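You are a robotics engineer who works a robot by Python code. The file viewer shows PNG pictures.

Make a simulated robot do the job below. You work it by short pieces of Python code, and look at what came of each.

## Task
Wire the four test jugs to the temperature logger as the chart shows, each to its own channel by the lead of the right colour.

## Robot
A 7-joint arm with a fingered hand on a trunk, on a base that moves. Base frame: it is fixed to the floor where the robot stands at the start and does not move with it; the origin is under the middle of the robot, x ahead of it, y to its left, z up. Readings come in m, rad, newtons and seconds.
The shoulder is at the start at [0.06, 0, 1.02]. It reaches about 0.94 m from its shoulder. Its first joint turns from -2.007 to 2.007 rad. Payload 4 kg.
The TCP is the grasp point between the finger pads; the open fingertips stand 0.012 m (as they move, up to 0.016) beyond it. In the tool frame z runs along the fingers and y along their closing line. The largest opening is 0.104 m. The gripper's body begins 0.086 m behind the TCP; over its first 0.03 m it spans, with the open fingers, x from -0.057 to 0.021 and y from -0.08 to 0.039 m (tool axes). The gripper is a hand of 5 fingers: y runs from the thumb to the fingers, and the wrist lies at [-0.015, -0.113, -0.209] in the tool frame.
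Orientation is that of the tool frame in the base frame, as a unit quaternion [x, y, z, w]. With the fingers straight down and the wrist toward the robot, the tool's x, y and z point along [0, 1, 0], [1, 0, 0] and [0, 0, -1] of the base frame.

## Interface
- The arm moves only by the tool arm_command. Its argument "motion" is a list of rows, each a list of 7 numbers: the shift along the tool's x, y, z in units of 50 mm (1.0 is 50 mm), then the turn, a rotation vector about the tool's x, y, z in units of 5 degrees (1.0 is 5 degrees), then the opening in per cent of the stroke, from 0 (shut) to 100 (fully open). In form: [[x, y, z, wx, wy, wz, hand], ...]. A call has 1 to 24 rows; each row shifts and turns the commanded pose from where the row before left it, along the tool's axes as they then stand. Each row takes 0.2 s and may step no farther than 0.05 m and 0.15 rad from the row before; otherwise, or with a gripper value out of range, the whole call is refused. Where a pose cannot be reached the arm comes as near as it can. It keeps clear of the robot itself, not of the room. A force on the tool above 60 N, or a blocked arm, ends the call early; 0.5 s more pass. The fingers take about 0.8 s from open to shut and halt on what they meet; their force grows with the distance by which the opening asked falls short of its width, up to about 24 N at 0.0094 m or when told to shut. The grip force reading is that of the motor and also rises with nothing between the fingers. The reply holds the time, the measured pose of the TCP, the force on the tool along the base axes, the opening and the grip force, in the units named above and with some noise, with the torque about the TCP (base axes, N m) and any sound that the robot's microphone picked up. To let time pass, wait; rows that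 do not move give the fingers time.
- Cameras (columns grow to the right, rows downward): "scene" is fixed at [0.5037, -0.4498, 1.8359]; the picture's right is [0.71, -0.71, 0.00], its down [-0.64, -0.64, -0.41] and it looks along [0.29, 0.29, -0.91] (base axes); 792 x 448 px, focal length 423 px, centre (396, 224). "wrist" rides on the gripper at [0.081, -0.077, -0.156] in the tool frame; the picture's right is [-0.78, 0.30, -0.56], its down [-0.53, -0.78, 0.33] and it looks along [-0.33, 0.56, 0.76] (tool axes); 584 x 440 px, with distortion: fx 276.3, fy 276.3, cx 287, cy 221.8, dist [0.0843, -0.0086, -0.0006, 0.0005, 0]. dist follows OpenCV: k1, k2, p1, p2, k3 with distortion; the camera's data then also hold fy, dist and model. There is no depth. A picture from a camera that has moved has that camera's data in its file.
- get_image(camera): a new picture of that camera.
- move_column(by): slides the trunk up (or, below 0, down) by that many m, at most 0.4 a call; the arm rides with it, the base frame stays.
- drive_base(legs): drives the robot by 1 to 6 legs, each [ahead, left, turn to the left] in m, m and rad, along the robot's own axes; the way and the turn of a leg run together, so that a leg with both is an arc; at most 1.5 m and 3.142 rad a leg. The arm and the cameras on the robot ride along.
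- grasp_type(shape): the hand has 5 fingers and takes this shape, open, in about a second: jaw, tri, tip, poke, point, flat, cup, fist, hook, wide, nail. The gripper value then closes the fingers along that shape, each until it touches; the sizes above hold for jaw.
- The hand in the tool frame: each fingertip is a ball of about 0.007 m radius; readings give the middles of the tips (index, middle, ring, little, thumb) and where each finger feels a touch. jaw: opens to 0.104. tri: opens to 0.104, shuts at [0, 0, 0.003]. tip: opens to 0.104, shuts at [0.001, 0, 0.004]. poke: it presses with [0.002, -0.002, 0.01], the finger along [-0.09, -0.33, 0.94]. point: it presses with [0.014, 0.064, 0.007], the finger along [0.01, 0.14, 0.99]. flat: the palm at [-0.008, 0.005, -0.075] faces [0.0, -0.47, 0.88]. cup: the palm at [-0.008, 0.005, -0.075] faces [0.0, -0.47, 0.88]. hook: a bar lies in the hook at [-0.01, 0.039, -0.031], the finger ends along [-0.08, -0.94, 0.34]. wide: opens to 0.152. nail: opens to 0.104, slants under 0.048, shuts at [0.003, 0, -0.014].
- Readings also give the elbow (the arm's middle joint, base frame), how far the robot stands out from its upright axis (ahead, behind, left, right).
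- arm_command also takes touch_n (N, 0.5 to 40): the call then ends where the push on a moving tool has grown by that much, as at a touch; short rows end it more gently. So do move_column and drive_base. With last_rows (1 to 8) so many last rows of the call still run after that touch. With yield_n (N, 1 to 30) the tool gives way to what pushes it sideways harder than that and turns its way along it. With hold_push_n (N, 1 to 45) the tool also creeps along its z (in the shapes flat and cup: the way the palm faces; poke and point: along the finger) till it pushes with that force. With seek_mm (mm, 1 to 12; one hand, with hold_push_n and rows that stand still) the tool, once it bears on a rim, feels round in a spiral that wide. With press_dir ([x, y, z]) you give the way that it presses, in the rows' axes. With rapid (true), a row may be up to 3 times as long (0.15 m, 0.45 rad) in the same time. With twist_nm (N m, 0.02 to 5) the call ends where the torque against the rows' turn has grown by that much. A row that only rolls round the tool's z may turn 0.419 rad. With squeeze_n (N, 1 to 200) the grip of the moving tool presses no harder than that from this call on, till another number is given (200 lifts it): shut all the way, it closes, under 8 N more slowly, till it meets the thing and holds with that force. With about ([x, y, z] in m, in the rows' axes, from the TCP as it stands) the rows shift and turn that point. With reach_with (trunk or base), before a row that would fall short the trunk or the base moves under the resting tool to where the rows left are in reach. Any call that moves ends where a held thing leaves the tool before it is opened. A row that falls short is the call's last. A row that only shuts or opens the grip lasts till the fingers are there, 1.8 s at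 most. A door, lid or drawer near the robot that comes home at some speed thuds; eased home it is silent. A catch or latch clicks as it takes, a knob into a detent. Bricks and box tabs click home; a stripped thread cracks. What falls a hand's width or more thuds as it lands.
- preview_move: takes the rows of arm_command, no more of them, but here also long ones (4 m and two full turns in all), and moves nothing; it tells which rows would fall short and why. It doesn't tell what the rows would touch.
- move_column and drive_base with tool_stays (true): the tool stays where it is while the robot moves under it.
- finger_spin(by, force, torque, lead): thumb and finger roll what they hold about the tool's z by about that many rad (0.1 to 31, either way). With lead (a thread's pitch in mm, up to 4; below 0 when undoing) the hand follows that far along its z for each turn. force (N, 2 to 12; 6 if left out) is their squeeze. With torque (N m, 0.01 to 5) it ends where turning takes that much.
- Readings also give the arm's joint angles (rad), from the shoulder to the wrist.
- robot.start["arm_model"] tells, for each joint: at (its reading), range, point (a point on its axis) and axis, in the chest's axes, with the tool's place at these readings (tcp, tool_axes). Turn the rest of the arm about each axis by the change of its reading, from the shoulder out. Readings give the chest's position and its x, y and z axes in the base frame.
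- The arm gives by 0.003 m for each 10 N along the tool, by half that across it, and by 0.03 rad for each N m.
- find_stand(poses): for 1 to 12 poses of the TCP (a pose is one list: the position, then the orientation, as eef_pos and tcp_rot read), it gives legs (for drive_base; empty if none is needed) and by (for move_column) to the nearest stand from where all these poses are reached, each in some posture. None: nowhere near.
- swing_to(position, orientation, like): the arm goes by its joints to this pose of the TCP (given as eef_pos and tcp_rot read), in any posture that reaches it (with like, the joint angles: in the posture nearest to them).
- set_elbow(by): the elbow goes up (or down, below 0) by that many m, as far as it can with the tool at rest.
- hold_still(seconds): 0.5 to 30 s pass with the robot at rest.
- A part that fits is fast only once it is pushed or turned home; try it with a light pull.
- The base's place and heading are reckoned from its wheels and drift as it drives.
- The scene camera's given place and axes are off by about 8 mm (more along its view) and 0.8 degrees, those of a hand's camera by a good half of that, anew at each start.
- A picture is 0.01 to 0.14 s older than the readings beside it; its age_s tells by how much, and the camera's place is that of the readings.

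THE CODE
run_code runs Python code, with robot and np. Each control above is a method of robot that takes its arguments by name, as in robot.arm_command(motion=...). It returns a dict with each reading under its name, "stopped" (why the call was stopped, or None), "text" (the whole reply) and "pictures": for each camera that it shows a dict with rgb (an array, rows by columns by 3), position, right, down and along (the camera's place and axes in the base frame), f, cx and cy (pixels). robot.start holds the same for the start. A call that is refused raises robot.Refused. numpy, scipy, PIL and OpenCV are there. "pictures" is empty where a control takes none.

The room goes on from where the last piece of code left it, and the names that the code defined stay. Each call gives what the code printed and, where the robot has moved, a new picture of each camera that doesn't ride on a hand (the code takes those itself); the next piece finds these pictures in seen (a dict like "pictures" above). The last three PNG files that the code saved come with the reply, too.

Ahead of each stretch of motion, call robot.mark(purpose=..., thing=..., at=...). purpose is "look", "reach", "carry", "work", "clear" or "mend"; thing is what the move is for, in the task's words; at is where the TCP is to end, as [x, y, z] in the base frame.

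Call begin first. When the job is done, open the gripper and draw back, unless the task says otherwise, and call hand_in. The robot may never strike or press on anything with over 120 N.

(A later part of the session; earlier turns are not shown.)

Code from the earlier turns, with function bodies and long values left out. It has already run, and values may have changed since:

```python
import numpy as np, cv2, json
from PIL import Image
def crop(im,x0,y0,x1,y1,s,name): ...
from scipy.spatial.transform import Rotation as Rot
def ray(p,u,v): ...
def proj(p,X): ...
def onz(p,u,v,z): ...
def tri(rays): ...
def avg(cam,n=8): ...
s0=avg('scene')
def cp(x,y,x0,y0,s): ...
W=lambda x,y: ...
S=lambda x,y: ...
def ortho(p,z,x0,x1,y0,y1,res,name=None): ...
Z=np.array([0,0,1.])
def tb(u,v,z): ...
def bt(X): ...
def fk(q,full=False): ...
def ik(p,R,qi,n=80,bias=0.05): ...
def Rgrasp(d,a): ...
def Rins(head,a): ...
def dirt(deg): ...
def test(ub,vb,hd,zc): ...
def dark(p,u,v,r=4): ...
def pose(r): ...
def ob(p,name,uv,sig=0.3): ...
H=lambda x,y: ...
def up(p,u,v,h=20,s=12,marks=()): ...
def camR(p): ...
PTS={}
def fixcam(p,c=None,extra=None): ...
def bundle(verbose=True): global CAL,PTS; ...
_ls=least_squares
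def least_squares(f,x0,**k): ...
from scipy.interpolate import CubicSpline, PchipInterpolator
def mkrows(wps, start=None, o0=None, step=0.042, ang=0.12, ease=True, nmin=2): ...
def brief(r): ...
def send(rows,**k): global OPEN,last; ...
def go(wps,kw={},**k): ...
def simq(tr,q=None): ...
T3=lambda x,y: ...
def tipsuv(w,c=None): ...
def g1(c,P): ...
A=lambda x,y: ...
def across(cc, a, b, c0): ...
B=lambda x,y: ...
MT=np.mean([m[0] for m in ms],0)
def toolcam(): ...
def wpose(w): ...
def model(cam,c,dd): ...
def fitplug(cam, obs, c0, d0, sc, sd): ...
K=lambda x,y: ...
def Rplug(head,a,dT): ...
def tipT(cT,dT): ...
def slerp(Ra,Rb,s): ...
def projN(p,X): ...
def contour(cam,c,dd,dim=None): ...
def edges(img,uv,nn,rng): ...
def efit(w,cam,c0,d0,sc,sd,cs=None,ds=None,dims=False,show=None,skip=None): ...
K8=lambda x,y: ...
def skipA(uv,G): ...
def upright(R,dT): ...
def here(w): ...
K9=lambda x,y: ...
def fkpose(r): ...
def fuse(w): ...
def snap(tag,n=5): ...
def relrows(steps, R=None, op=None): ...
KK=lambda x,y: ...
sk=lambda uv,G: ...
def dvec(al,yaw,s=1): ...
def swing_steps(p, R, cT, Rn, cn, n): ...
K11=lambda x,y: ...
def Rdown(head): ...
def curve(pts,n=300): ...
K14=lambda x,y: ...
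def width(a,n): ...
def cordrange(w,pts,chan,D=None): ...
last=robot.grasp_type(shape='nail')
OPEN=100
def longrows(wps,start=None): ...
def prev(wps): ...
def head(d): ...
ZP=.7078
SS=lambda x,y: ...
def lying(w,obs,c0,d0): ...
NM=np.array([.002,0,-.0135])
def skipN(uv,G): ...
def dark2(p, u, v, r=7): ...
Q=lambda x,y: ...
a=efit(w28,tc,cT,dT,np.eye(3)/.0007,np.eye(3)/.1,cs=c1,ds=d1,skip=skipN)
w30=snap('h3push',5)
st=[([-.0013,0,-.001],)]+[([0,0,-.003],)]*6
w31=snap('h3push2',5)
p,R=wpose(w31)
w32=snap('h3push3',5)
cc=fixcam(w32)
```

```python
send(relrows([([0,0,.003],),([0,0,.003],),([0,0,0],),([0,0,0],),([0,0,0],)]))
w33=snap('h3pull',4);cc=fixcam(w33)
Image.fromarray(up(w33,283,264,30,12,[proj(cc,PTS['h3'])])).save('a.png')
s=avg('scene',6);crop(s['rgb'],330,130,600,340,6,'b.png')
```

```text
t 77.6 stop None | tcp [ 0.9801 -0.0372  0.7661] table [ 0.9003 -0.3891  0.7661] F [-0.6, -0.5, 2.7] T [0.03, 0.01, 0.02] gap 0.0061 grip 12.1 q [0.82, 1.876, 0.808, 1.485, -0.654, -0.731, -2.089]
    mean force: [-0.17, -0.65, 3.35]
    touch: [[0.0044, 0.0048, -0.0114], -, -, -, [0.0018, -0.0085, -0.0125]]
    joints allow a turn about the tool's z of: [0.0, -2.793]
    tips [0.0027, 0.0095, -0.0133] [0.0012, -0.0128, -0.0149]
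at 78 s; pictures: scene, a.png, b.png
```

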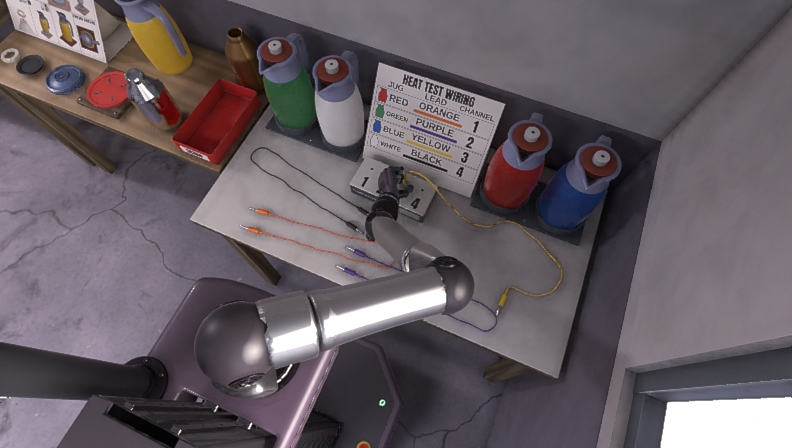

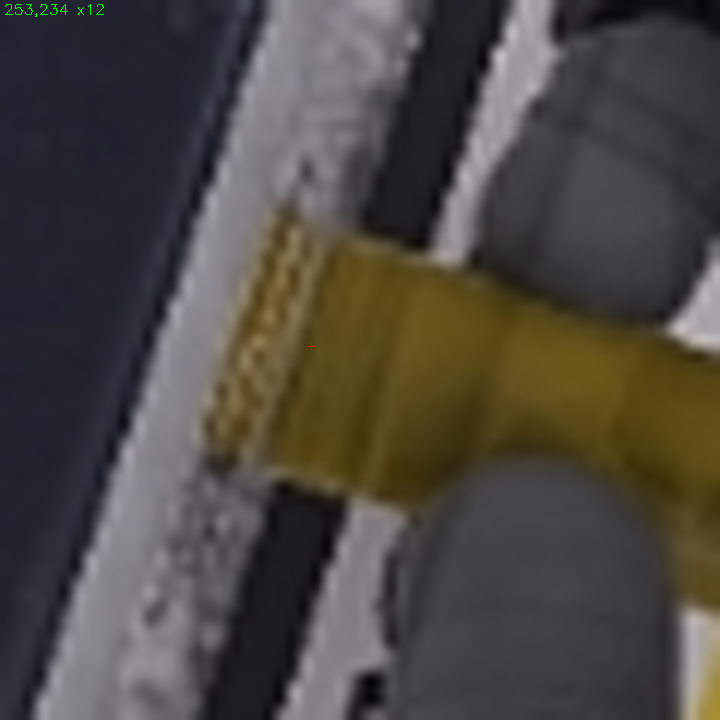

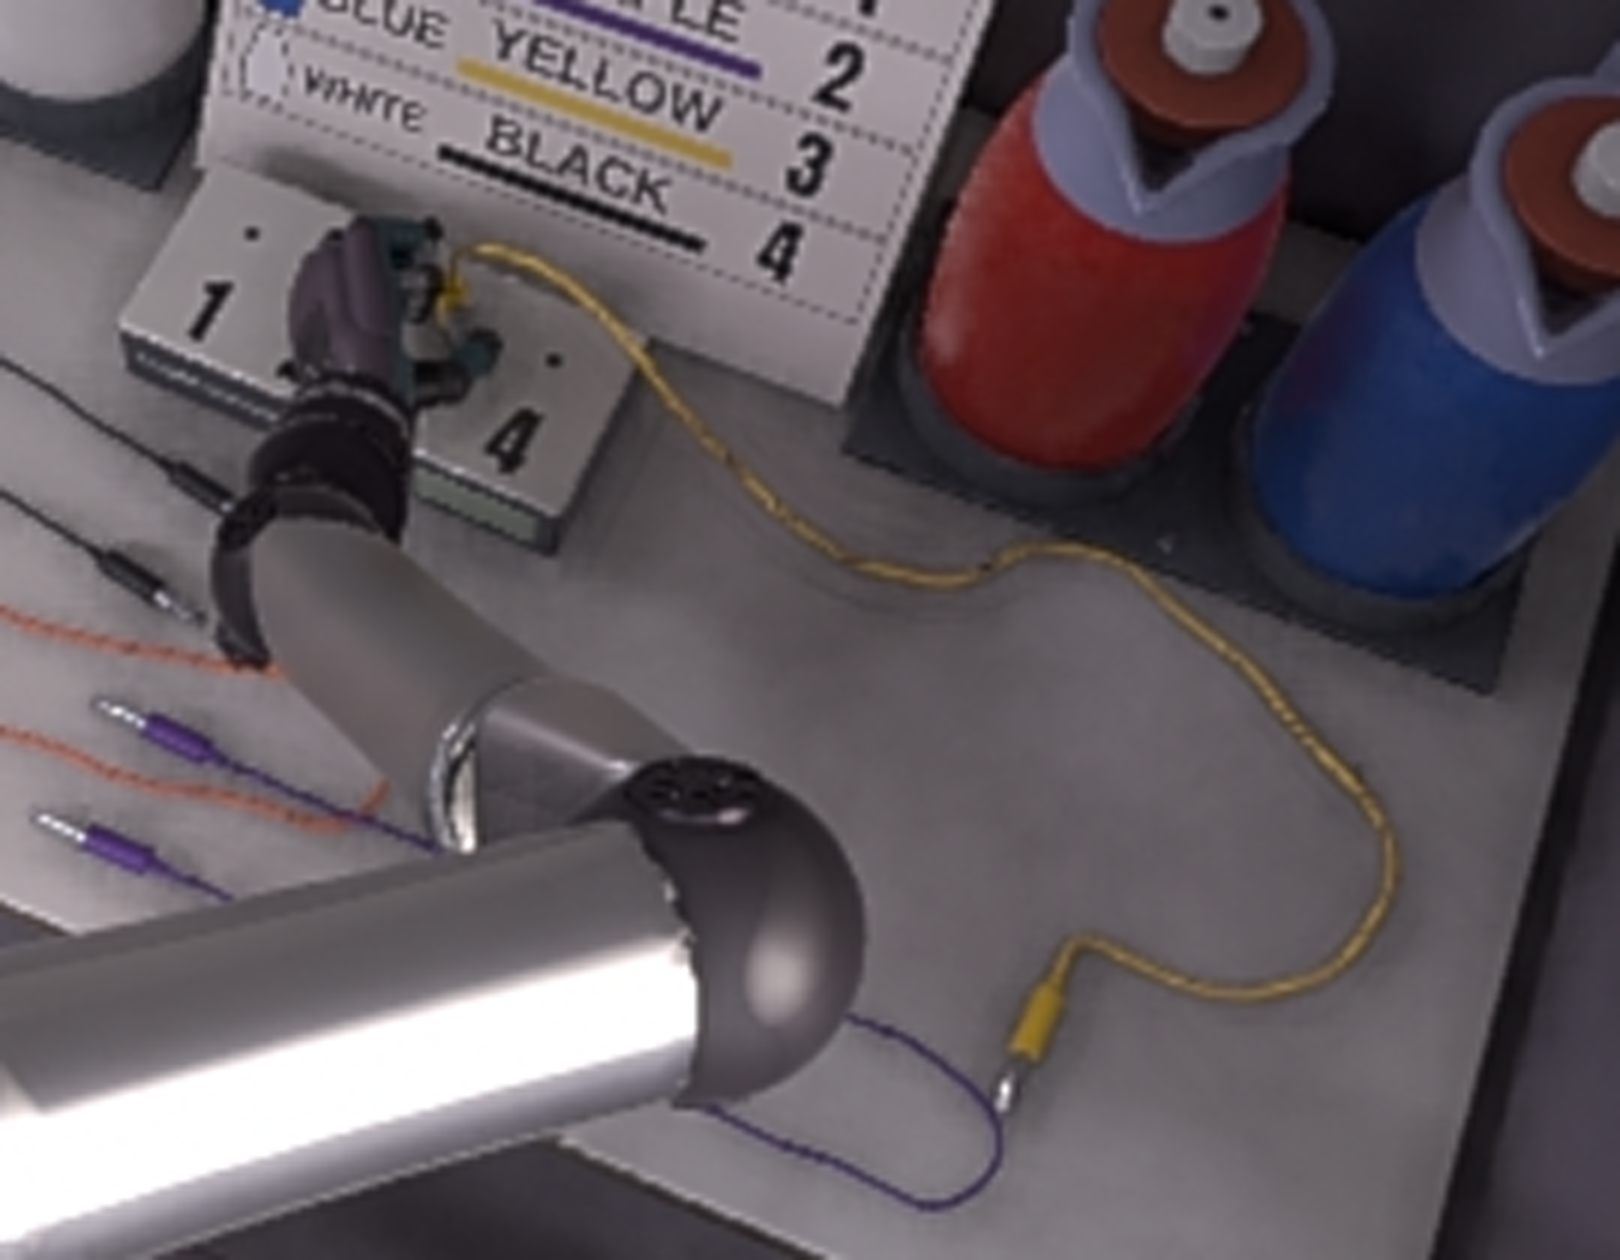

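```python
send(relrows([([0,0,.0025],),([0,0,.0025],),([0,0,0],),([0,0,0],),([0,0,0],)]))
w34=snap('h3pull2',4)
Image.fromarray(up(w34,283,264,30,12,[proj(fixcam(w34),PTS['h3'])])).save('a.png')
cs=fixcam(s0);SS=lambda x,y:cp(x,y,330,130,6)
pA=onz(cs,*SS(1036,1023),ZP);dA=onz(cs,*SS(1001,1112),ZP)-onz(cs,*SS(1052,984),ZP);dA/=np.linalg.norm(dA);print(bt(pA),head(dA))
ALB=-38
Rg=Rgrasp(dA,ALB);pg=pA-dA*.002-Rg@NM
p,R=pose(last);hd=R[:,2]*[1,1,0];hd/=np.linalg.norm(hd)
w_a=[(p-hd*.05+Z*.022,R,28),(tb(.76,-.45,.87),Rgrasp(dirt(60),-5),28),(tb(.70,-.64,.83),Rgrasp(dirt(178),-20),26),(pg+Z*.035,Rg,24)]
Ri=Rins(-5,ALB)
w_b=[(pg,Rg,24),(pg+Z*.08,Rg,0),(tb(.80,-.78,1.0),slerp(Rg,Ri,.6),0),(PTS['blue']+Z*.07-Ri@NM,Ri,0),(PTS['blue']+Z*.016-Ri@NM,Ri,0)]
w_a[1]=(w_a[1][0],slerp(R,Rdown(-10),.9),28)
prev(w_a+w_b)
cur=(p,R);TR=[]
for w_ in w_a+w_b:
    TR+=mkrows([w_],start=cur,ease=False)[1];cur=w_[:2]
for (q,e),(pp,RR) in list(zip(simq(TR),TR))[::3]: print(np.round(q,2),round(e,4),np.round(bt(pp),2))
```

```text
t 78.7 stop None | tcp [ 0.9792 -0.0381  0.7681] table [ 0.8992 -0.3896  0.7681] F [2.1, -1.1, -5.3] T [0.0, -0.05, 0.03] gap 0.0051 grip 11.7 q [0.822, 1.868, 0.805, 1.499, -0.648, -0.735, -2.091]
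    mean force: [1.68, -0.37, -5.25]
    touch: [[0.0043, 0.0049, -0.0103], -, -, -, [0.0026, -0.0087, -0.0121]]
    joints allow a turn about the tool's z of: [0.0, -2.793]
    tips [0.0037, 0.009, -0.0129] [0.0023, -0.0144, -0.0152]
[ 0.6847 -0.7616  0.7078] 177.03984756857403
every row is in reach
[ 0.83  1.84  0.78  1.6  -0.6  -0.8  -2.13] 0.0 [ 0.88 -0.38  0.78]
[ 0.89  1.79  0.81  1.78 -0.4  -0.92 -2.12] 0.0 [ 0.84 -0.38  0.8 ]
[ 0.97  1.74  0.89  1.9  -0.14 -0.98 -2.02] 0.0 [ 0.82 -0.4   0.82]
[ 1.05  1.67  0.98  1.98  0.13 -0.99 -1.9 ] 0.0 [ 0.79 -0.42  0.84]
[ 1.15  1.6   1.06  2.03  0.43 -0.96 -1.8 ] 0.0 [ 0.77 -0.44  0.86]
[ 1.17  1.58  1.09  2.03  0.57 -1.11 -1.64] 0.0 [ 0.75 -0.48  0.86]
[ 1.13  1.58  1.09  1.96  0.69 -1.32 -1.46] 0.0 [ 0.74 -0.52  0.86]
[ 1.1   1.59  1.09  1.84  0.83 -1.47 -1.31] 0.0 [ 0.73 -0.56  0.85]
[ 1.07  1.6   1.08  1.68  0.99 -1.58 -1.19] 0.0 [ 0.71 -0.6   0.84]
[ 1.04  1.62  1.07  1.48  1.16 -1.67 -1.1 ] 0.0 [ 0.7  -0.64  0.83]
[ 0.94  1.76  0.92  1.    1.2  -1.57 -1.46] 0.0 [ 0.68 -0.73  0.76]
[ 0.81  1.93  0.87  0.61  1.23 -1.48 -1.64] 0.0 [ 0.68 -0.76  0.7 ]
[ 0.97  1.64  0.9   1.03  1.27 -1.54 -1.5 ] 0.0 [ 0.69 -0.76  0.81]
[ 1.11  1.44  1.    1.28  1.26 -1.39 -1.29] 0.0 [ 0.74 -0.77  0.89]
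[ 1.23  1.3   1.1   1.43  1.22 -1.22 -1.1 ] 0.0 [ 0.78 -0.78  0.97]
[ 1.19  1.31  1.15  1.31  1.11 -1.02 -0.94] 0.0 [ 0.87 -0.8   1.02]
[ 1.02  1.41  1.17  0.98  0.96 -0.8  -0.79] 0.0 [ 0.98 -0.82  1.06]
[ 0.93  1.54  1.14  0.79  0.82 -0.66 -0.65] 0.0 [ 1.01 -0.83  1.01]
at 79 s; pictures: scene, a.png
```

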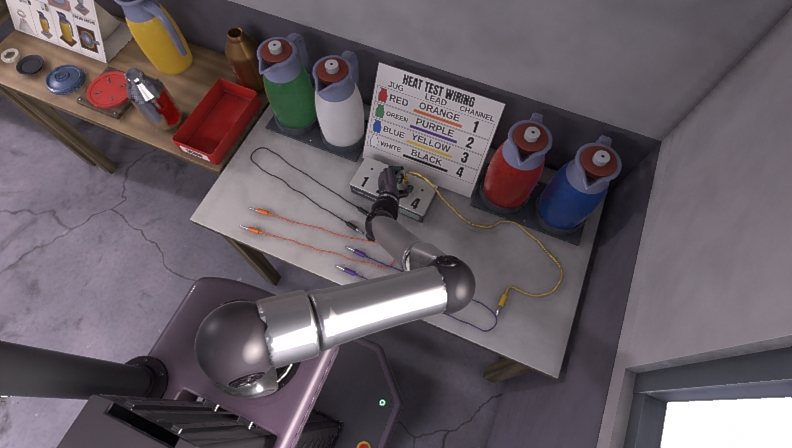

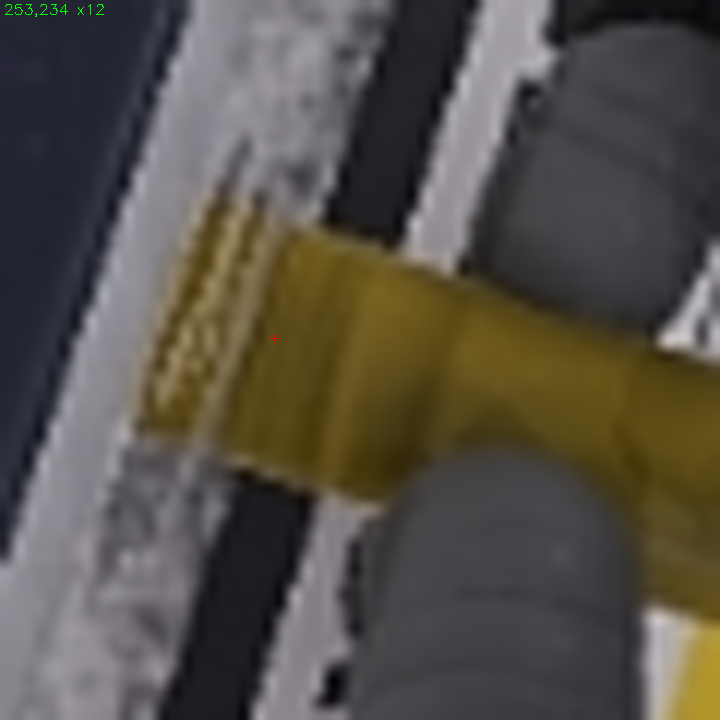

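```python
def mkrows(wps,start=None,o0=None,step=0.042,ang=0.12,ease=True,nmin=2):
    p0,R0_=pose(last) if start is None else start
    o0=OPEN if o0 is None else o0
    Ps=np.array([p0]+[w[0] for w in wps]);Rs=Rot.from_matrix(np.array([R0_]+[w[1] for w in wps]));Os=[o0]+[w[2] for w in wps]
    d=[max(np.linalg.norm(Ps[i+1]-Ps[i])/step,(Rs[i+1]*Rs[i].inv()).magnitude()/ang,1e-3) for i in range(len(wps))]
    t=np.r_[0,np.cumsum(d)];Qs=(Rs*Rs[0].inv()).as_quat()
    for i in range(1,len(Qs)):
        if Qs[i]@Qs[i-1]<0: Qs[i]*=-1
    fp=PchipInterpolator(t,Ps);fo=PchipInterpolator(t,Os);fr=PchipInterpolator(t,Qs)
    n=max(nmin,int(np.ceil(t[-1])))
    while True:
        w=np.ones(n)
        if ease and n>=4: w[0]=w[-1]=.45
        if ease and n>=8: w[1]=w[-2]=.85
        ts=np.cumsum(w)/w.sum()*t[-1];rows=[];pp,RR=p0,R0_;tr=[]
        for s in ts:
            s=min(s,t[-1]);p=fp(s);R=(Rot.from_quat(fr(s))*Rs[0]).as_matrix()
            rows.append(list(RR.T@(p-pp)/.05)+list(np.degrees(Rot.from_matrix(RR.T@R).as_rotvec())/5)+[float(np.clip(fo(s),0,100))]);pp,RR=p,R;tr.append((p,R))
        a=np.array(rows)
        if np.linalg.norm(a[:,:3],axis=1).max()*.05<min(.0495,step*1.3) and np.radians(np.linalg.norm(a[:,3:6],axis=1).max()*5)<min(.149,ang*1.3): break
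        n+=1
    return [[float(x) for x in r] for r in rows],tr
def release(op=28):
    return send([[0,0,0,0,0,0,op]])
robot.mark(purpose='clear',thing='yellow plug in channel 3',at=list(map(float,w_a[0][0])))
release()
robot.mark(purpose='reach',thing='yellow lead, plug for the blue jug',at=list(map(float,pg)))
w_a=[(p-hd*.055+Z*.025,R,28),(tb(.765,-.45,.86),slerp(R,Rg,.35),28),(tb(.70,-.66,.81),slerp(R,Rg,.85),26),(pg+Z*.035,Rg,24)]
print(np.degrees(Rot.from_matrix(Rg@R.T).as_rotvec()))
rows,tr=mkrows(w_a,ang=.13);print(len(rows),[np.round(bt(pp+RR@MT),2) for pp,RR in tr[::3]])
if prev(w_a): send(rows)
w35=snap('yeAhover',5);cc=fixcam(w35)
Image.fromarray(up(w35,290,280,80,7,tipsuv(w35)+[proj(cc,pA+dA*s) for s in(-.016,0,.016,.046)])).save('a.png')
crop(w35['rgb'],0,0,584,440,2,'b.png')
```

```text
t 81.4 stop None | tcp [ 0.979  -0.0378  0.7685] table [ 0.8991 -0.3893  0.7685] F [-0.5, -0.1, 0.3] T [-0.01, 0.01, -0.02] gap 0.0293 grip 0.1 q [0.822, 1.868, 0.805, 1.499, -0.646, -0.733, -2.091]
    mean force: [0.18, -0.21, -0.57]
    joints allow a turn about the tool's z of: [0.0, -2.793]
    tips [0.0017, 0.0222, -0.0128] [0.0017, -0.023, -0.0151]
[  32.6995    4.1557 -149.9538]
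28 [array([ 0.69, -0.36,  0.77]), array([ 0.64, -0.33,  0.81]), array([ 0.63, -0.3 ,  0.84]), array([ 0.65, -0.28,  0.87]), array([ 0.69, -0.3 ,  0.88]), array([ 0.73, -0.33,  0.88]), array([ 0.78, -0.39,  0.88]), array([ 0.81, -0.48,  0.88]), array([ 0.83, -0.58,  0.85]), array([ 0.84, -0.69,  0.81])]
every row is in reach
t 88.9 stop None | tcp [ 0.9036 -0.4639  0.734 ] table [ 0.6747 -0.7593  0.734 ] F [0.0, 0.3, 0.5] T [-0.01, -0.01, 0.0] gap 0.0257 grip 0.1 q [0.925, 1.901, 1.047, 0.784, 1.037, -1.606, -1.623]
    joints allow a turn about the tool's z of: [0.0, -1.222]
    tips [0.002, 0.02, -0.013] [0.0023, -0.0196, -0.0152]
at 89 s; pictures: scene, a.png, b.png
```

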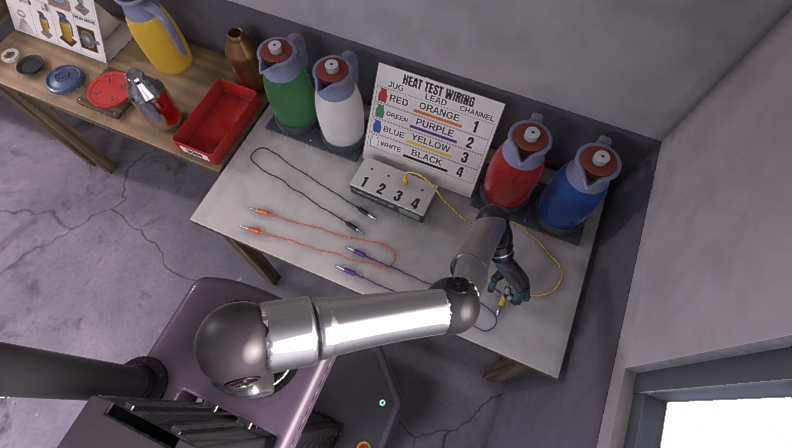

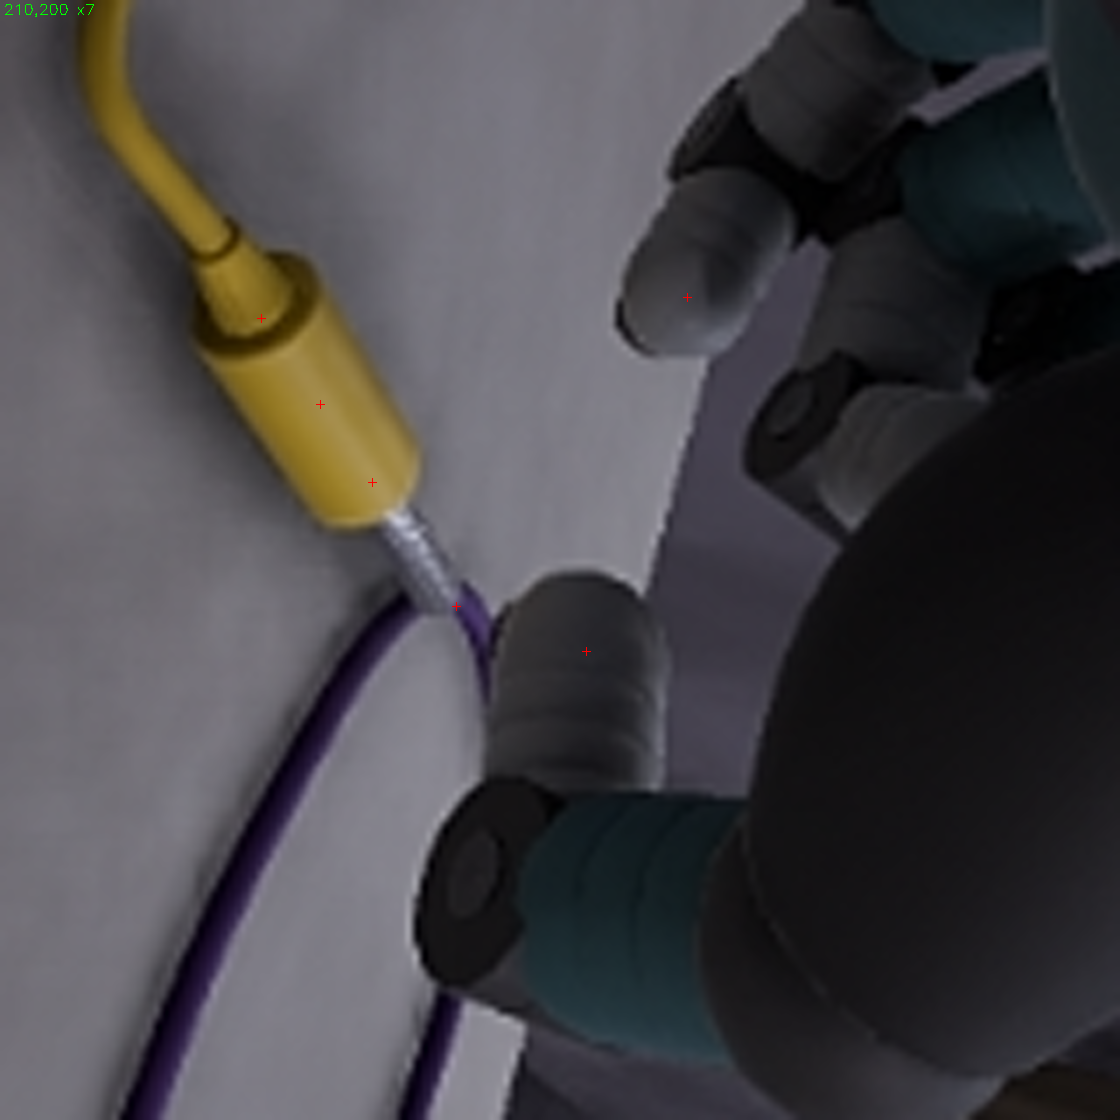

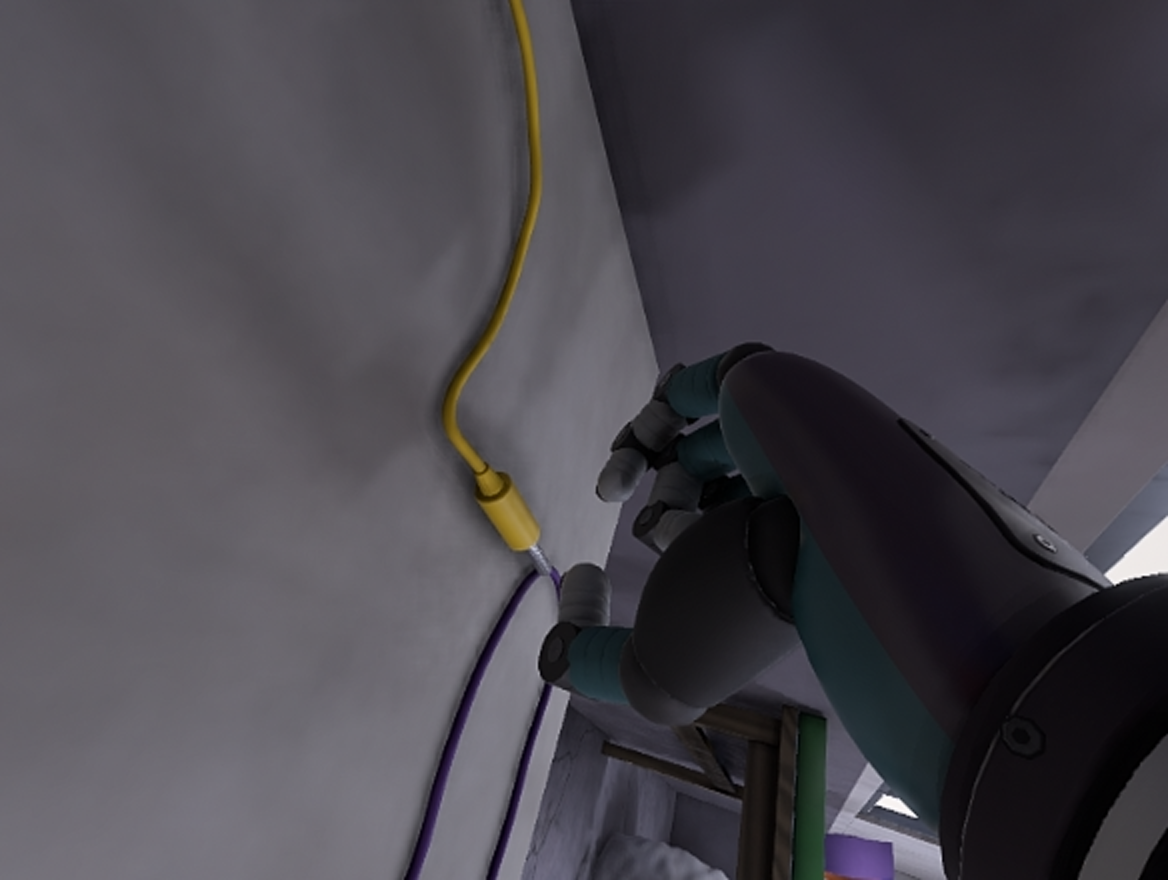

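```python
def lyingfit(w,c0,d0,skip=None,cs_=None,ds_=None):
    a=efit(w,fixcam(w),np.r_[c0[:2],ZP],d0,np.vstack([np.eye(3)/.003,Z/.0004]),np.vstack([np.eye(3)/.1,Z/.004]),cs=cs_,ds=ds_,skip=skip)
    print('  at',bt(a[0]),'head',head(a[1]));return a
def axisfit(cam,obs,c0,d0,sc,sd):
    # obs: {distance along the axis from the body's middle: pixel}
    def un(x): dd=d0+x[3:];return c0+x[:3],dd/np.linalg.norm(dd)
    def f(x):
        c,dd=un(x);return np.r_[np.concatenate([(proj(cam,c+dd*s)-np.array(v))/.6 for s,v in obs.items()]),sc@x[:3],sd@(dd-d0),x[3:]@d0*100]
    s=_ls(f,np.zeros(6),x_scale=.001,method='lm');print('  res px',np.round(s.fun[:2*len(obs)]*.6,1));return un(s.x)
Q=lambda x,y:cp(x,y,210,200,7)
c1,d1=axisfit(cc,{-.016:Q(256,305),.016:Q(366,483),.043:Q(438,590)},pA,dA,np.vstack([np.eye(3)/.003,Z/.0006]),np.vstack([np.eye(3)/.1,Z/.004]))
a=lyingfit(w35,pA,dA,cs_=c1,ds_=d1);Image.fromarray(a[3]).save('c.png');print(bt(c1),head(d1),bt(pA),head(dA))
```

```text
res px [-0.1  0.3 -0.1 -0.9  0.4  0.6]
  c [ 0.9156 -0.4625  0.7071] d [-0.9549 -0.2969 -0.0033] alpha -0.2 yaw -17.3 sd [0.0004 0.0004 0.0003 0.0096 0.0038 0.0023] dim  {np.str_('bodyb'): 0.09, np.str_('bodyt'): 0.1, np.str_('front'): 0.1, np.str_('pinb'): 0.2, np.str_('pint'): 0.04, np.str_('rear'): 0.09, np.str_('tip'): -0.04}
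  at [ 0.6864 -0.7622  0.7071] head 176.07389719004317
[ 0.6861 -0.7617  0.7076] 176.16187023190318 [ 0.6847 -0.7616  0.7078] 177.03984756857403
at 89 s; pictures: c.png
```

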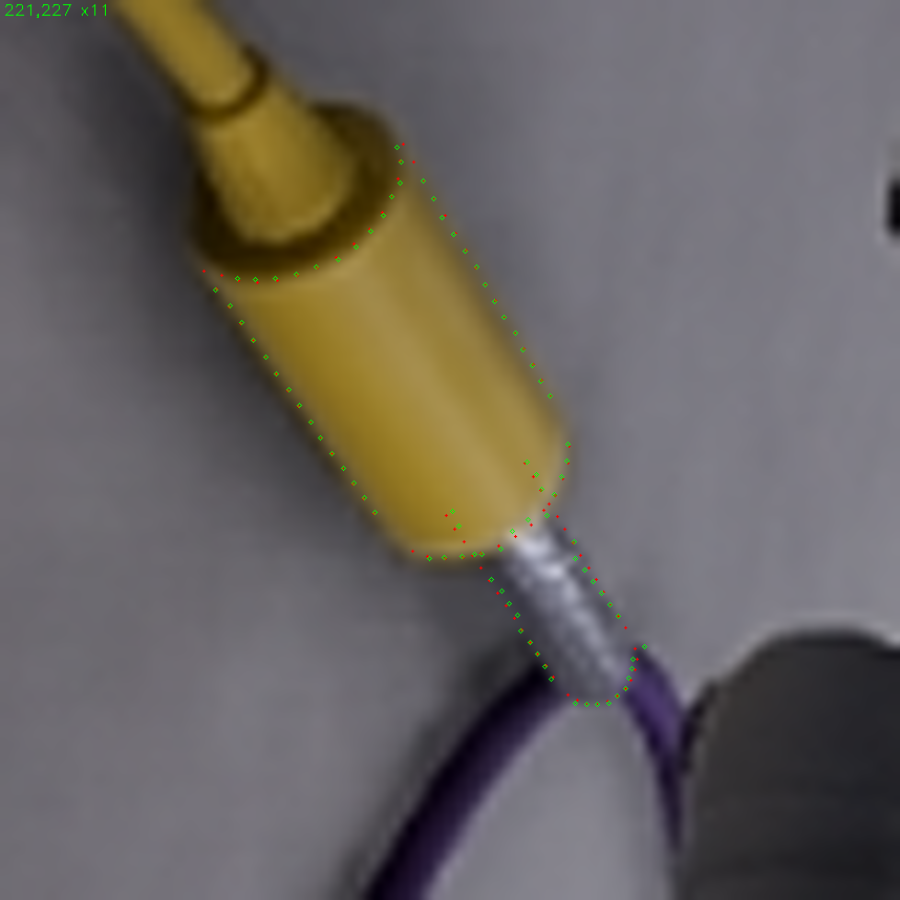

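```python
NM=np.array([.0025,-.001,-.014])
def pick(w,pc,dd,al,back=0.,tag='g',op=24,side=0.):
    Rg=Rgrasp(dd,al);pg=np.r_[pc[:2],ZP]-dd*back-Rg@NM+Rg[:,1]*side
    p,R=wpose(w)
    rows,tr=mkrows([(pg+Z*.007,Rg,op)],start=(p,R),step=.02,ease=False);send(rows)
    send(relrows([([0,0,-.003],)]*5),touch_n=3)
    wt=snap(tag+'touch',3);return wt,pg
def shut(tag,sq=7):
    dn=pose(last)[1].T@(-Z)
    send([[0,0,0,0,0,0,OPEN]]*3+[[0,0,0,0,0,0,0]],squeeze_n=sq,hold_push_n=3.5,press_dir=[float(x) for x in dn])
    w=snap(tag+'grip',5);p,R=wpose(w)
    print('    ball heights',[round((p+R@np.array(last['fingertips'][i]))[2]-.7009,4) for i in(0,4)]);return w
pA=(a[0]+np.r_[pA[:2],a[0][2]]*.5)/1.5;dA=a[1]*[1,1,0];dA/=np.linalg.norm(dA)
w36,pg=pick(w35,pA,dA,ALB,back=.0,tag='yeA');print(pg)
cc=fixcam(w36)
Image.fromarray(up(w36,295,275,60,9,tipsuv(w36)+[proj(cc,pA+dA*s) for s in(-.016,0,.016,.046)])).save('a.png')
```

```text
t 90.4 stop None | tcp [ 0.9057 -0.4676  0.7052] table [ 0.6753 -0.7635  0.7052] F [-0.8, -0.6, -0.6] T [0.01, -0.01, 0.02] gap 0.0257 grip 0.1 q [0.812, 1.908, 0.836, 0.625, 1.269, -1.487, -1.634]
    joints allow a turn about the tool's z of: [0.0, -1.222]
    tips [0.002, 0.02, -0.013] [0.0023, -0.0196, -0.0152]
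t 92.2 stop stopped in row 5: the force on the tool changed by as much as was asked; the commanded pose now lies on the row's line, as far along as the tool got | tcp [ 0.9082 -0.4663  0.6985] table [ 0.6781 -0.7632  0.6985] F [0.5, -1.1, 0.9] T [-0.01, 0.01, -0.02] gap 0.0257 grip 0.1 q [0.754, 1.894, 0.682, 0.581, 1.436, -1.426, -1.635]
    touch: [[0.0058, 0.0158, -0.0059], -, -, -, -]
    joints allow a turn about the tool's z of: [0.0, -1.222]
    stopped in row 5: the force on the tool changed by as much as was asked; the commanded pose now lies on the row's line, as far along as the tool got
    tips [0.002, 0.0194, -0.0144] [0.0023, -0.0196, -0.0152]
[ 0.9052 -0.4666  0.6983]
at 92 s; pictures: scene, a.png
```

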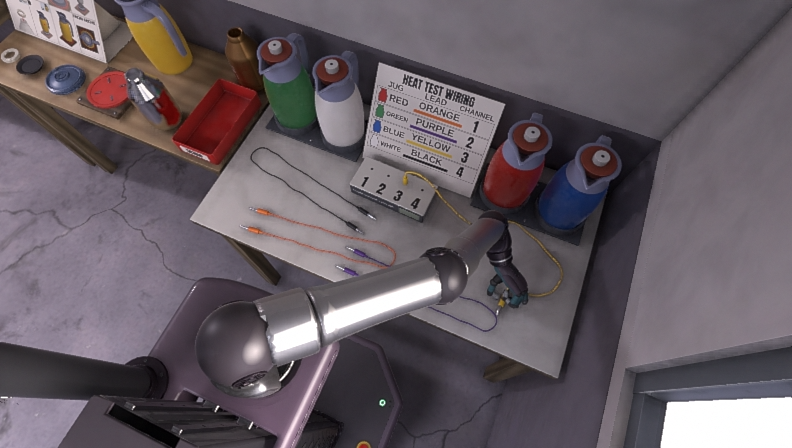

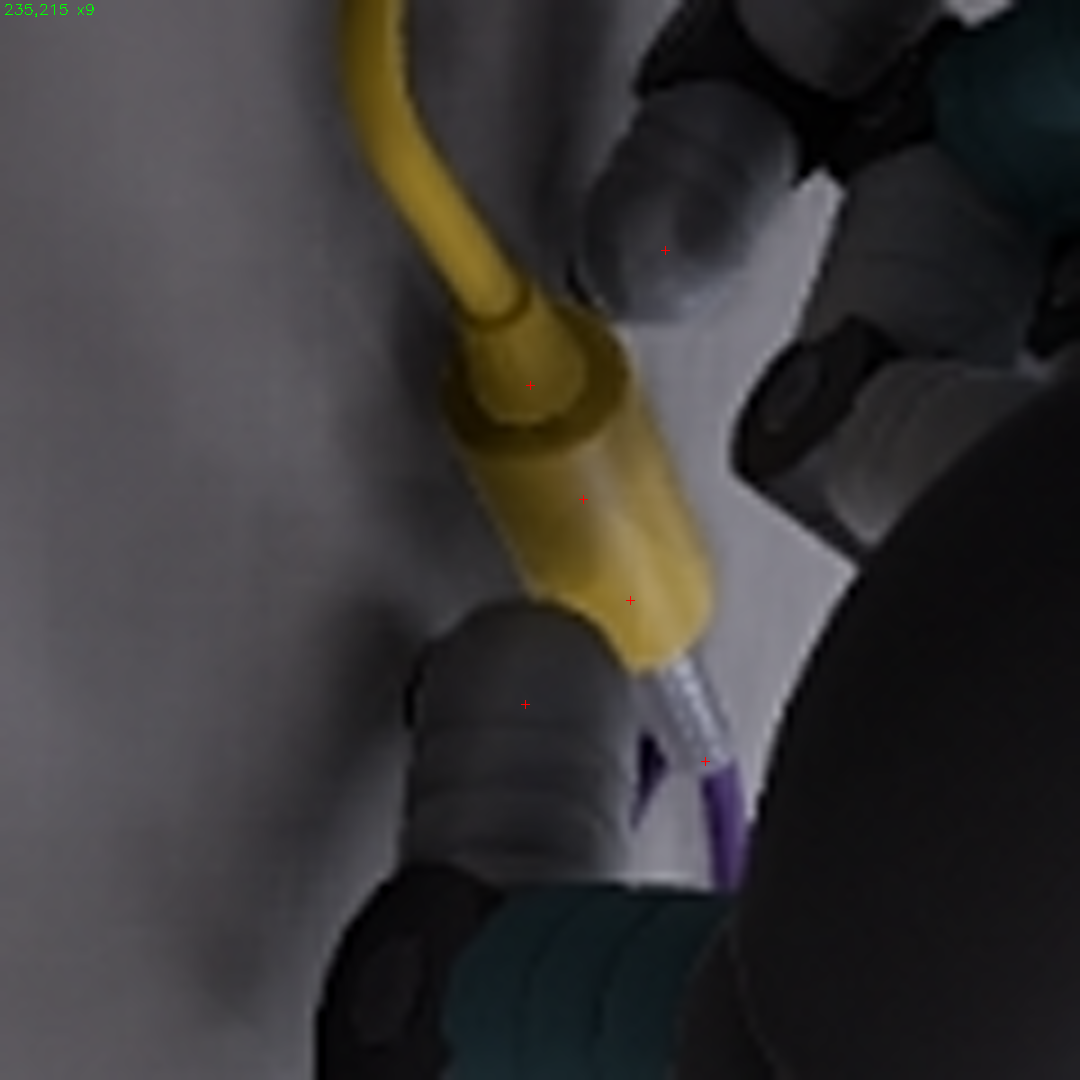

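```python
w37=shut('yeA')
robot.mark(purpose='carry',thing='yellow lead, plug for the blue jug',at=list(map(float,PTS['blue']+Z*.06)))
send(relrows([([0,0,.005],),([0,0,.008],),([0,0,.012],)],op=0),squeeze_n=12)
w38=snap('yeAlift',5)
Image.fromarray(np.hstack([up(w37,298,275,45,9),up(w38,298,275,45,9)])).save('a.png')
```

```text
t 93.6 stop None | tcp [ 0.907  -0.4681  0.6975] table [ 0.6763 -0.7644  0.6975] F [0.5, -1.1, 2.8] T [0.01, -0.04, 0.01] gap 0.0148 grip 0.1 q [0.756, 1.895, 0.682, 0.579, 1.436, -1.426, -1.637]
    mean force: [0.27, -0.4, 2.7]
    touch: [[0.0074, 0.0088, -0.007], -, -, -, [0.0073, -0.0104, -0.0099]]
    joints allow a turn about the tool's z of: [0.0, -1.222]
    tips [0.0036, 0.0127, -0.0139] [0.0011, -0.0164, -0.0151]
    ball heights [np.float64(0.0065), np.float64(0.0088)]
t 94.8 stop None | tcp [ 0.9066 -0.4685  0.7223] table [ 0.6758 -0.7646  0.7223] F [-0.3, -0.4, -0.4] T [0.01, -0.02, 0.02] gap 0.0065 grip 7.1 q [0.792, 1.822, 0.681, 0.695, 1.436, -1.45, -1.604]
    touch: [[0.0012, 0.0041, -0.0094], -, -, -, [0.001, -0.009, -0.01]]
    joints allow a turn about the tool's z of: [0.175, -1.222]
    tips [0.0027, 0.0098, -0.0126] [0.0028, -0.014, -0.0141]
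at 95 s; pictures: scene, a.png
```

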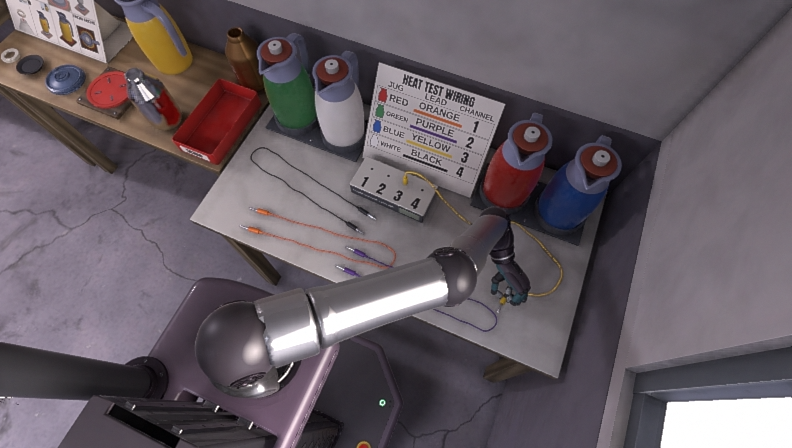

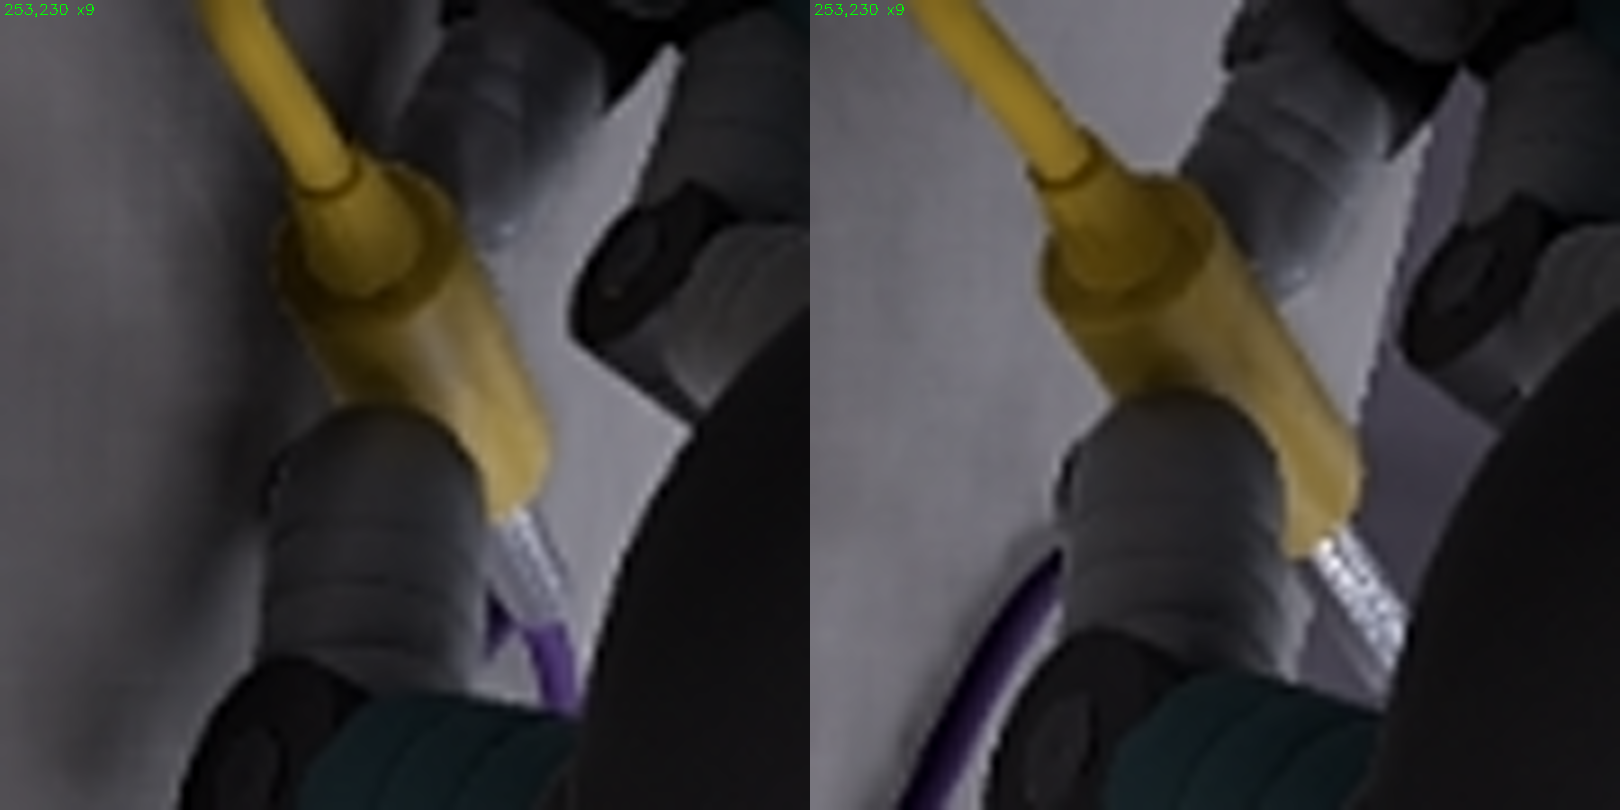

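```python
robot.mark(purpose='mend',thing='grip on the yellow plug',at=list(map(float,pg)))
send(relrows([([0,0,-.012],),([0,0,-.006],)],op=0))
send(relrows([([0,0,-.003],,) if False else ([0,0,-.003],) for i in range(1)],op=0) if False else relrows([([0,0,-.002],None,0),([0,0,-.002],None,18),([0,0,-.002],None,18),([0,0,-.002],None,18),([0,0,-.002],None,18)]),touch_n=4)
```

```text
Traceback (most recent call last):
  File "code65", line 4
    send(relrows([([0,0,-.003],,) if False else ([0,0,-.003],) for i in range(1)],op=0) if False else relrows([([0,0,-.002],None,0),([0,0,-.002],None,18),([0,0,-.002],None,18),([0,0,-.002],None,18),([0,0,-.002],None,18)]),touch_n=4)
                               ^
SyntaxError: invalid syntax
at 95 s; pictures: none, as the robot has not moved
```

```python
robot.mark(purpose='mend',thing='grip on the yellow plug',at=list(map(float,pg)))
send(relrows([([0,0,-.012],None,0),([0,0,-.009],None,0),([0,0,-.002],None,19),([0,0,-.002],None,19),([0,0,-.001],None,19)]))
w39=snap('yeAre',4)
Image.fromarray(up(w39,298,275,45,9)).save('a.png')
```

```text
t 96.4 stop None | tcp [ 0.9086 -0.4687  0.6977] table [ 0.6776 -0.7656  0.6977] F [0.1, -0.5, 3.9] T [-0.02, -0.03, 0.02] gap 0.0257 grip 12.5 q [0.754, 1.897, 0.681, 0.578, 1.436, -1.424, -1.637]
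    touch: [[0.0063, 0.0131, -0.008], -, -, -, [0.0076, -0.0147, -0.0094]]
    joints allow a turn about the tool's z of: [0.0, -1.222]
    tips [0.0028, 0.0184, -0.0148] [0.0019, -0.0211, -0.0156]
at 96 s; pictures: scene, a.png
```

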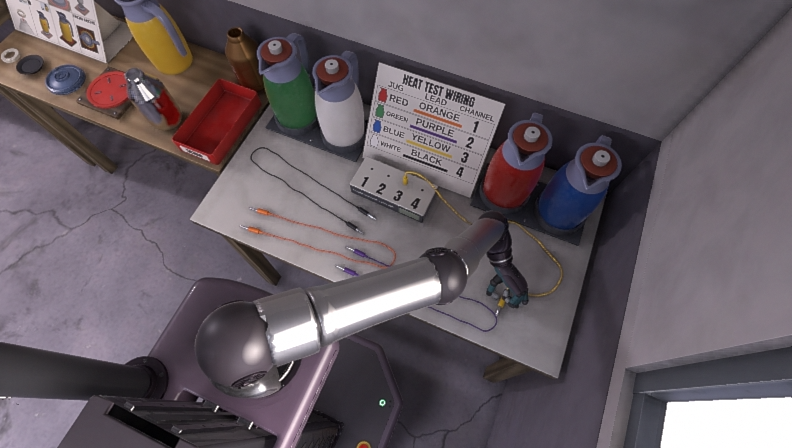

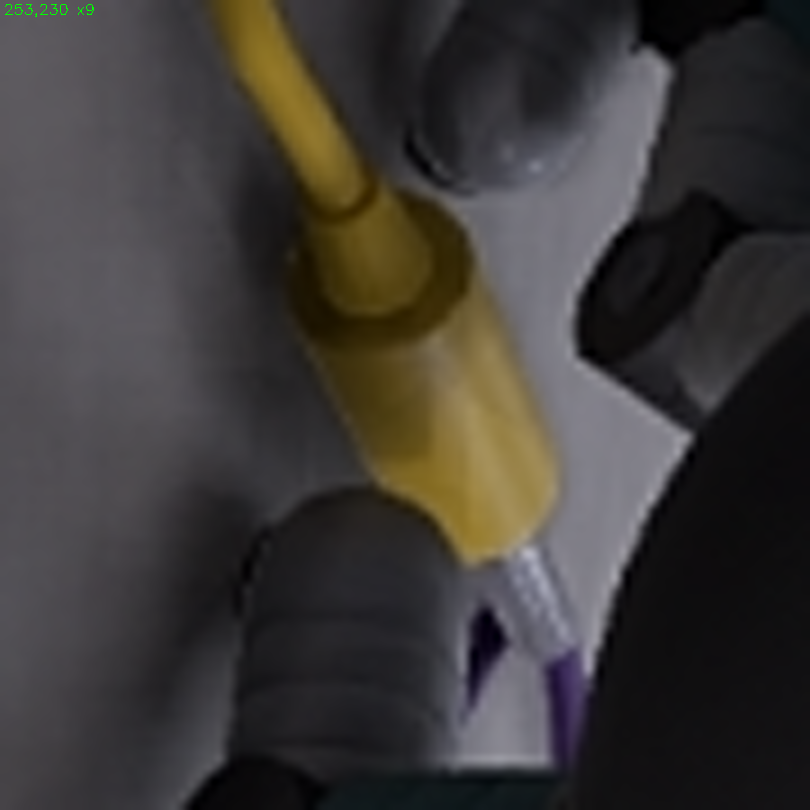

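```python
send([[0,0,0,0,0,0,0]]*3,squeeze_n=10)
w40=snap('yeAgrip',5);p,R=wpose(w40);print([round((p+R@np.array(last['fingertips'][i]))[2]-.7009,4) for i in(0,4)])
Image.fromarray(up(w40,298,275,45,9)).save('a.png')
```

```text
t 97.6 stop None | tcp [ 0.9083 -0.4671  0.6992] table [ 0.6779 -0.764   0.6992] F [1.3, 0.1, 5.0] T [0.01, -0.05, 0.03] gap 0.0107 grip 10.6 q [0.754, 1.895, 0.681, 0.578, 1.436, -1.424, -1.635]
    mean force: [0.91, -0.03, 4.61]
    touch: [[0.0018, 0.0056, -0.0101], -, -, -, [0.0022, -0.0067, -0.0109]]
    joints allow a turn about the tool's z of: [0.0, -1.222]
    tips [0.0043, 0.0115, -0.0148] [0.0026, -0.0125, -0.0161]
[np.float64(0.0073), np.float64(0.0093)]
at 98 s; pictures: scene, a.png
```

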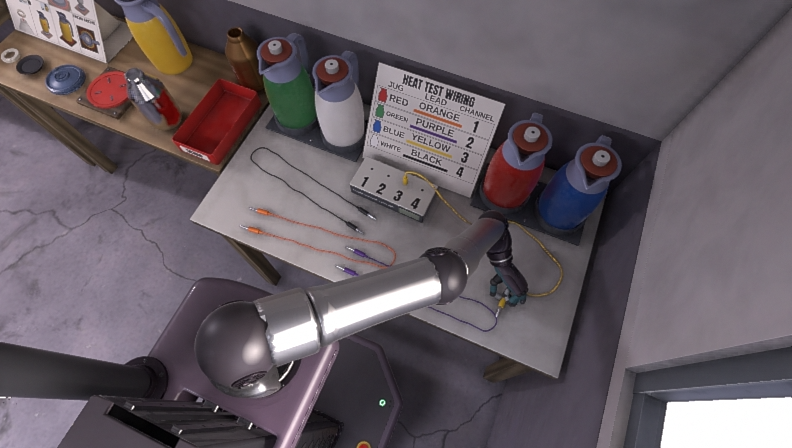

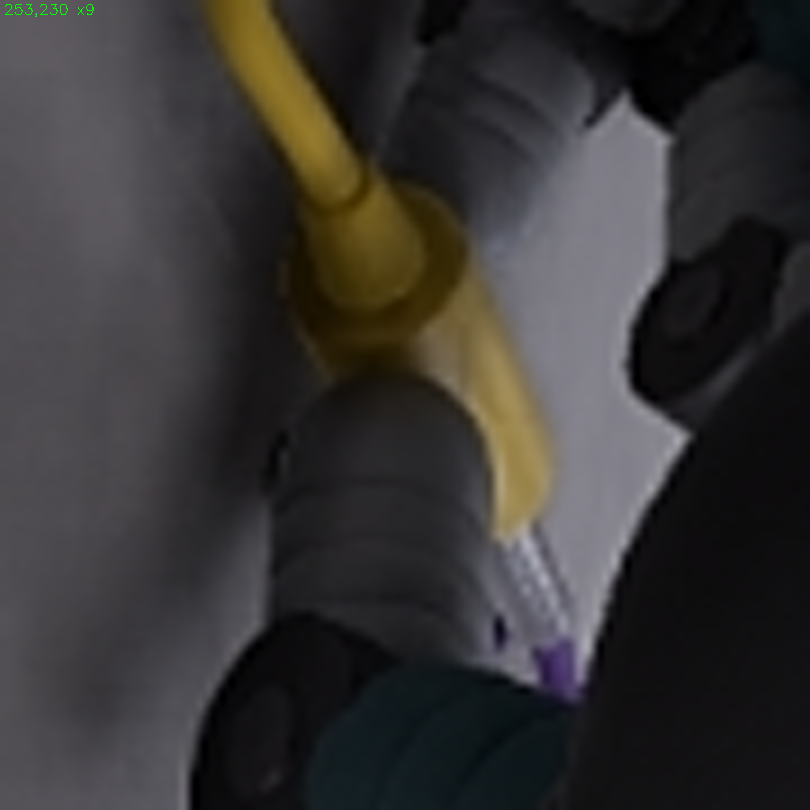

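```python
robot.mark(purpose='carry',thing='yellow lead, plug for the blue jug',at=list(map(float,PTS['blue']+Z*.06)))
send(relrows([([0,0,.006],),([0,0,.010],),([0,0,.014],)],op=0))
w41=snap('yeAlift2',5)
Image.fromarray(np.hstack([up(w40,298,275,45,9),up(w41,298,275,45,9)])).save('a.png')
```

```text
t 98.7 stop None | tcp [ 0.9063 -0.4684  0.7255] table [ 0.6756 -0.7644  0.7255] F [0.3, -0.2, -1.1] T [0.01, 0.02, -0.04] gap 0.0093 grip 4.4 q [0.796, 1.812, 0.681, 0.707, 1.44, -1.457, -1.599]
    touch: [[0.0012, 0.0062, -0.0117], -, -, -, [0.0019, -0.0074, -0.0132]]
    joints allow a turn about the tool's z of: [0.175, -1.222]
    tips [0.0029, 0.0102, -0.0148] [0.0029, -0.0137, -0.0147]
at 99 s; pictures: scene, a.png
```

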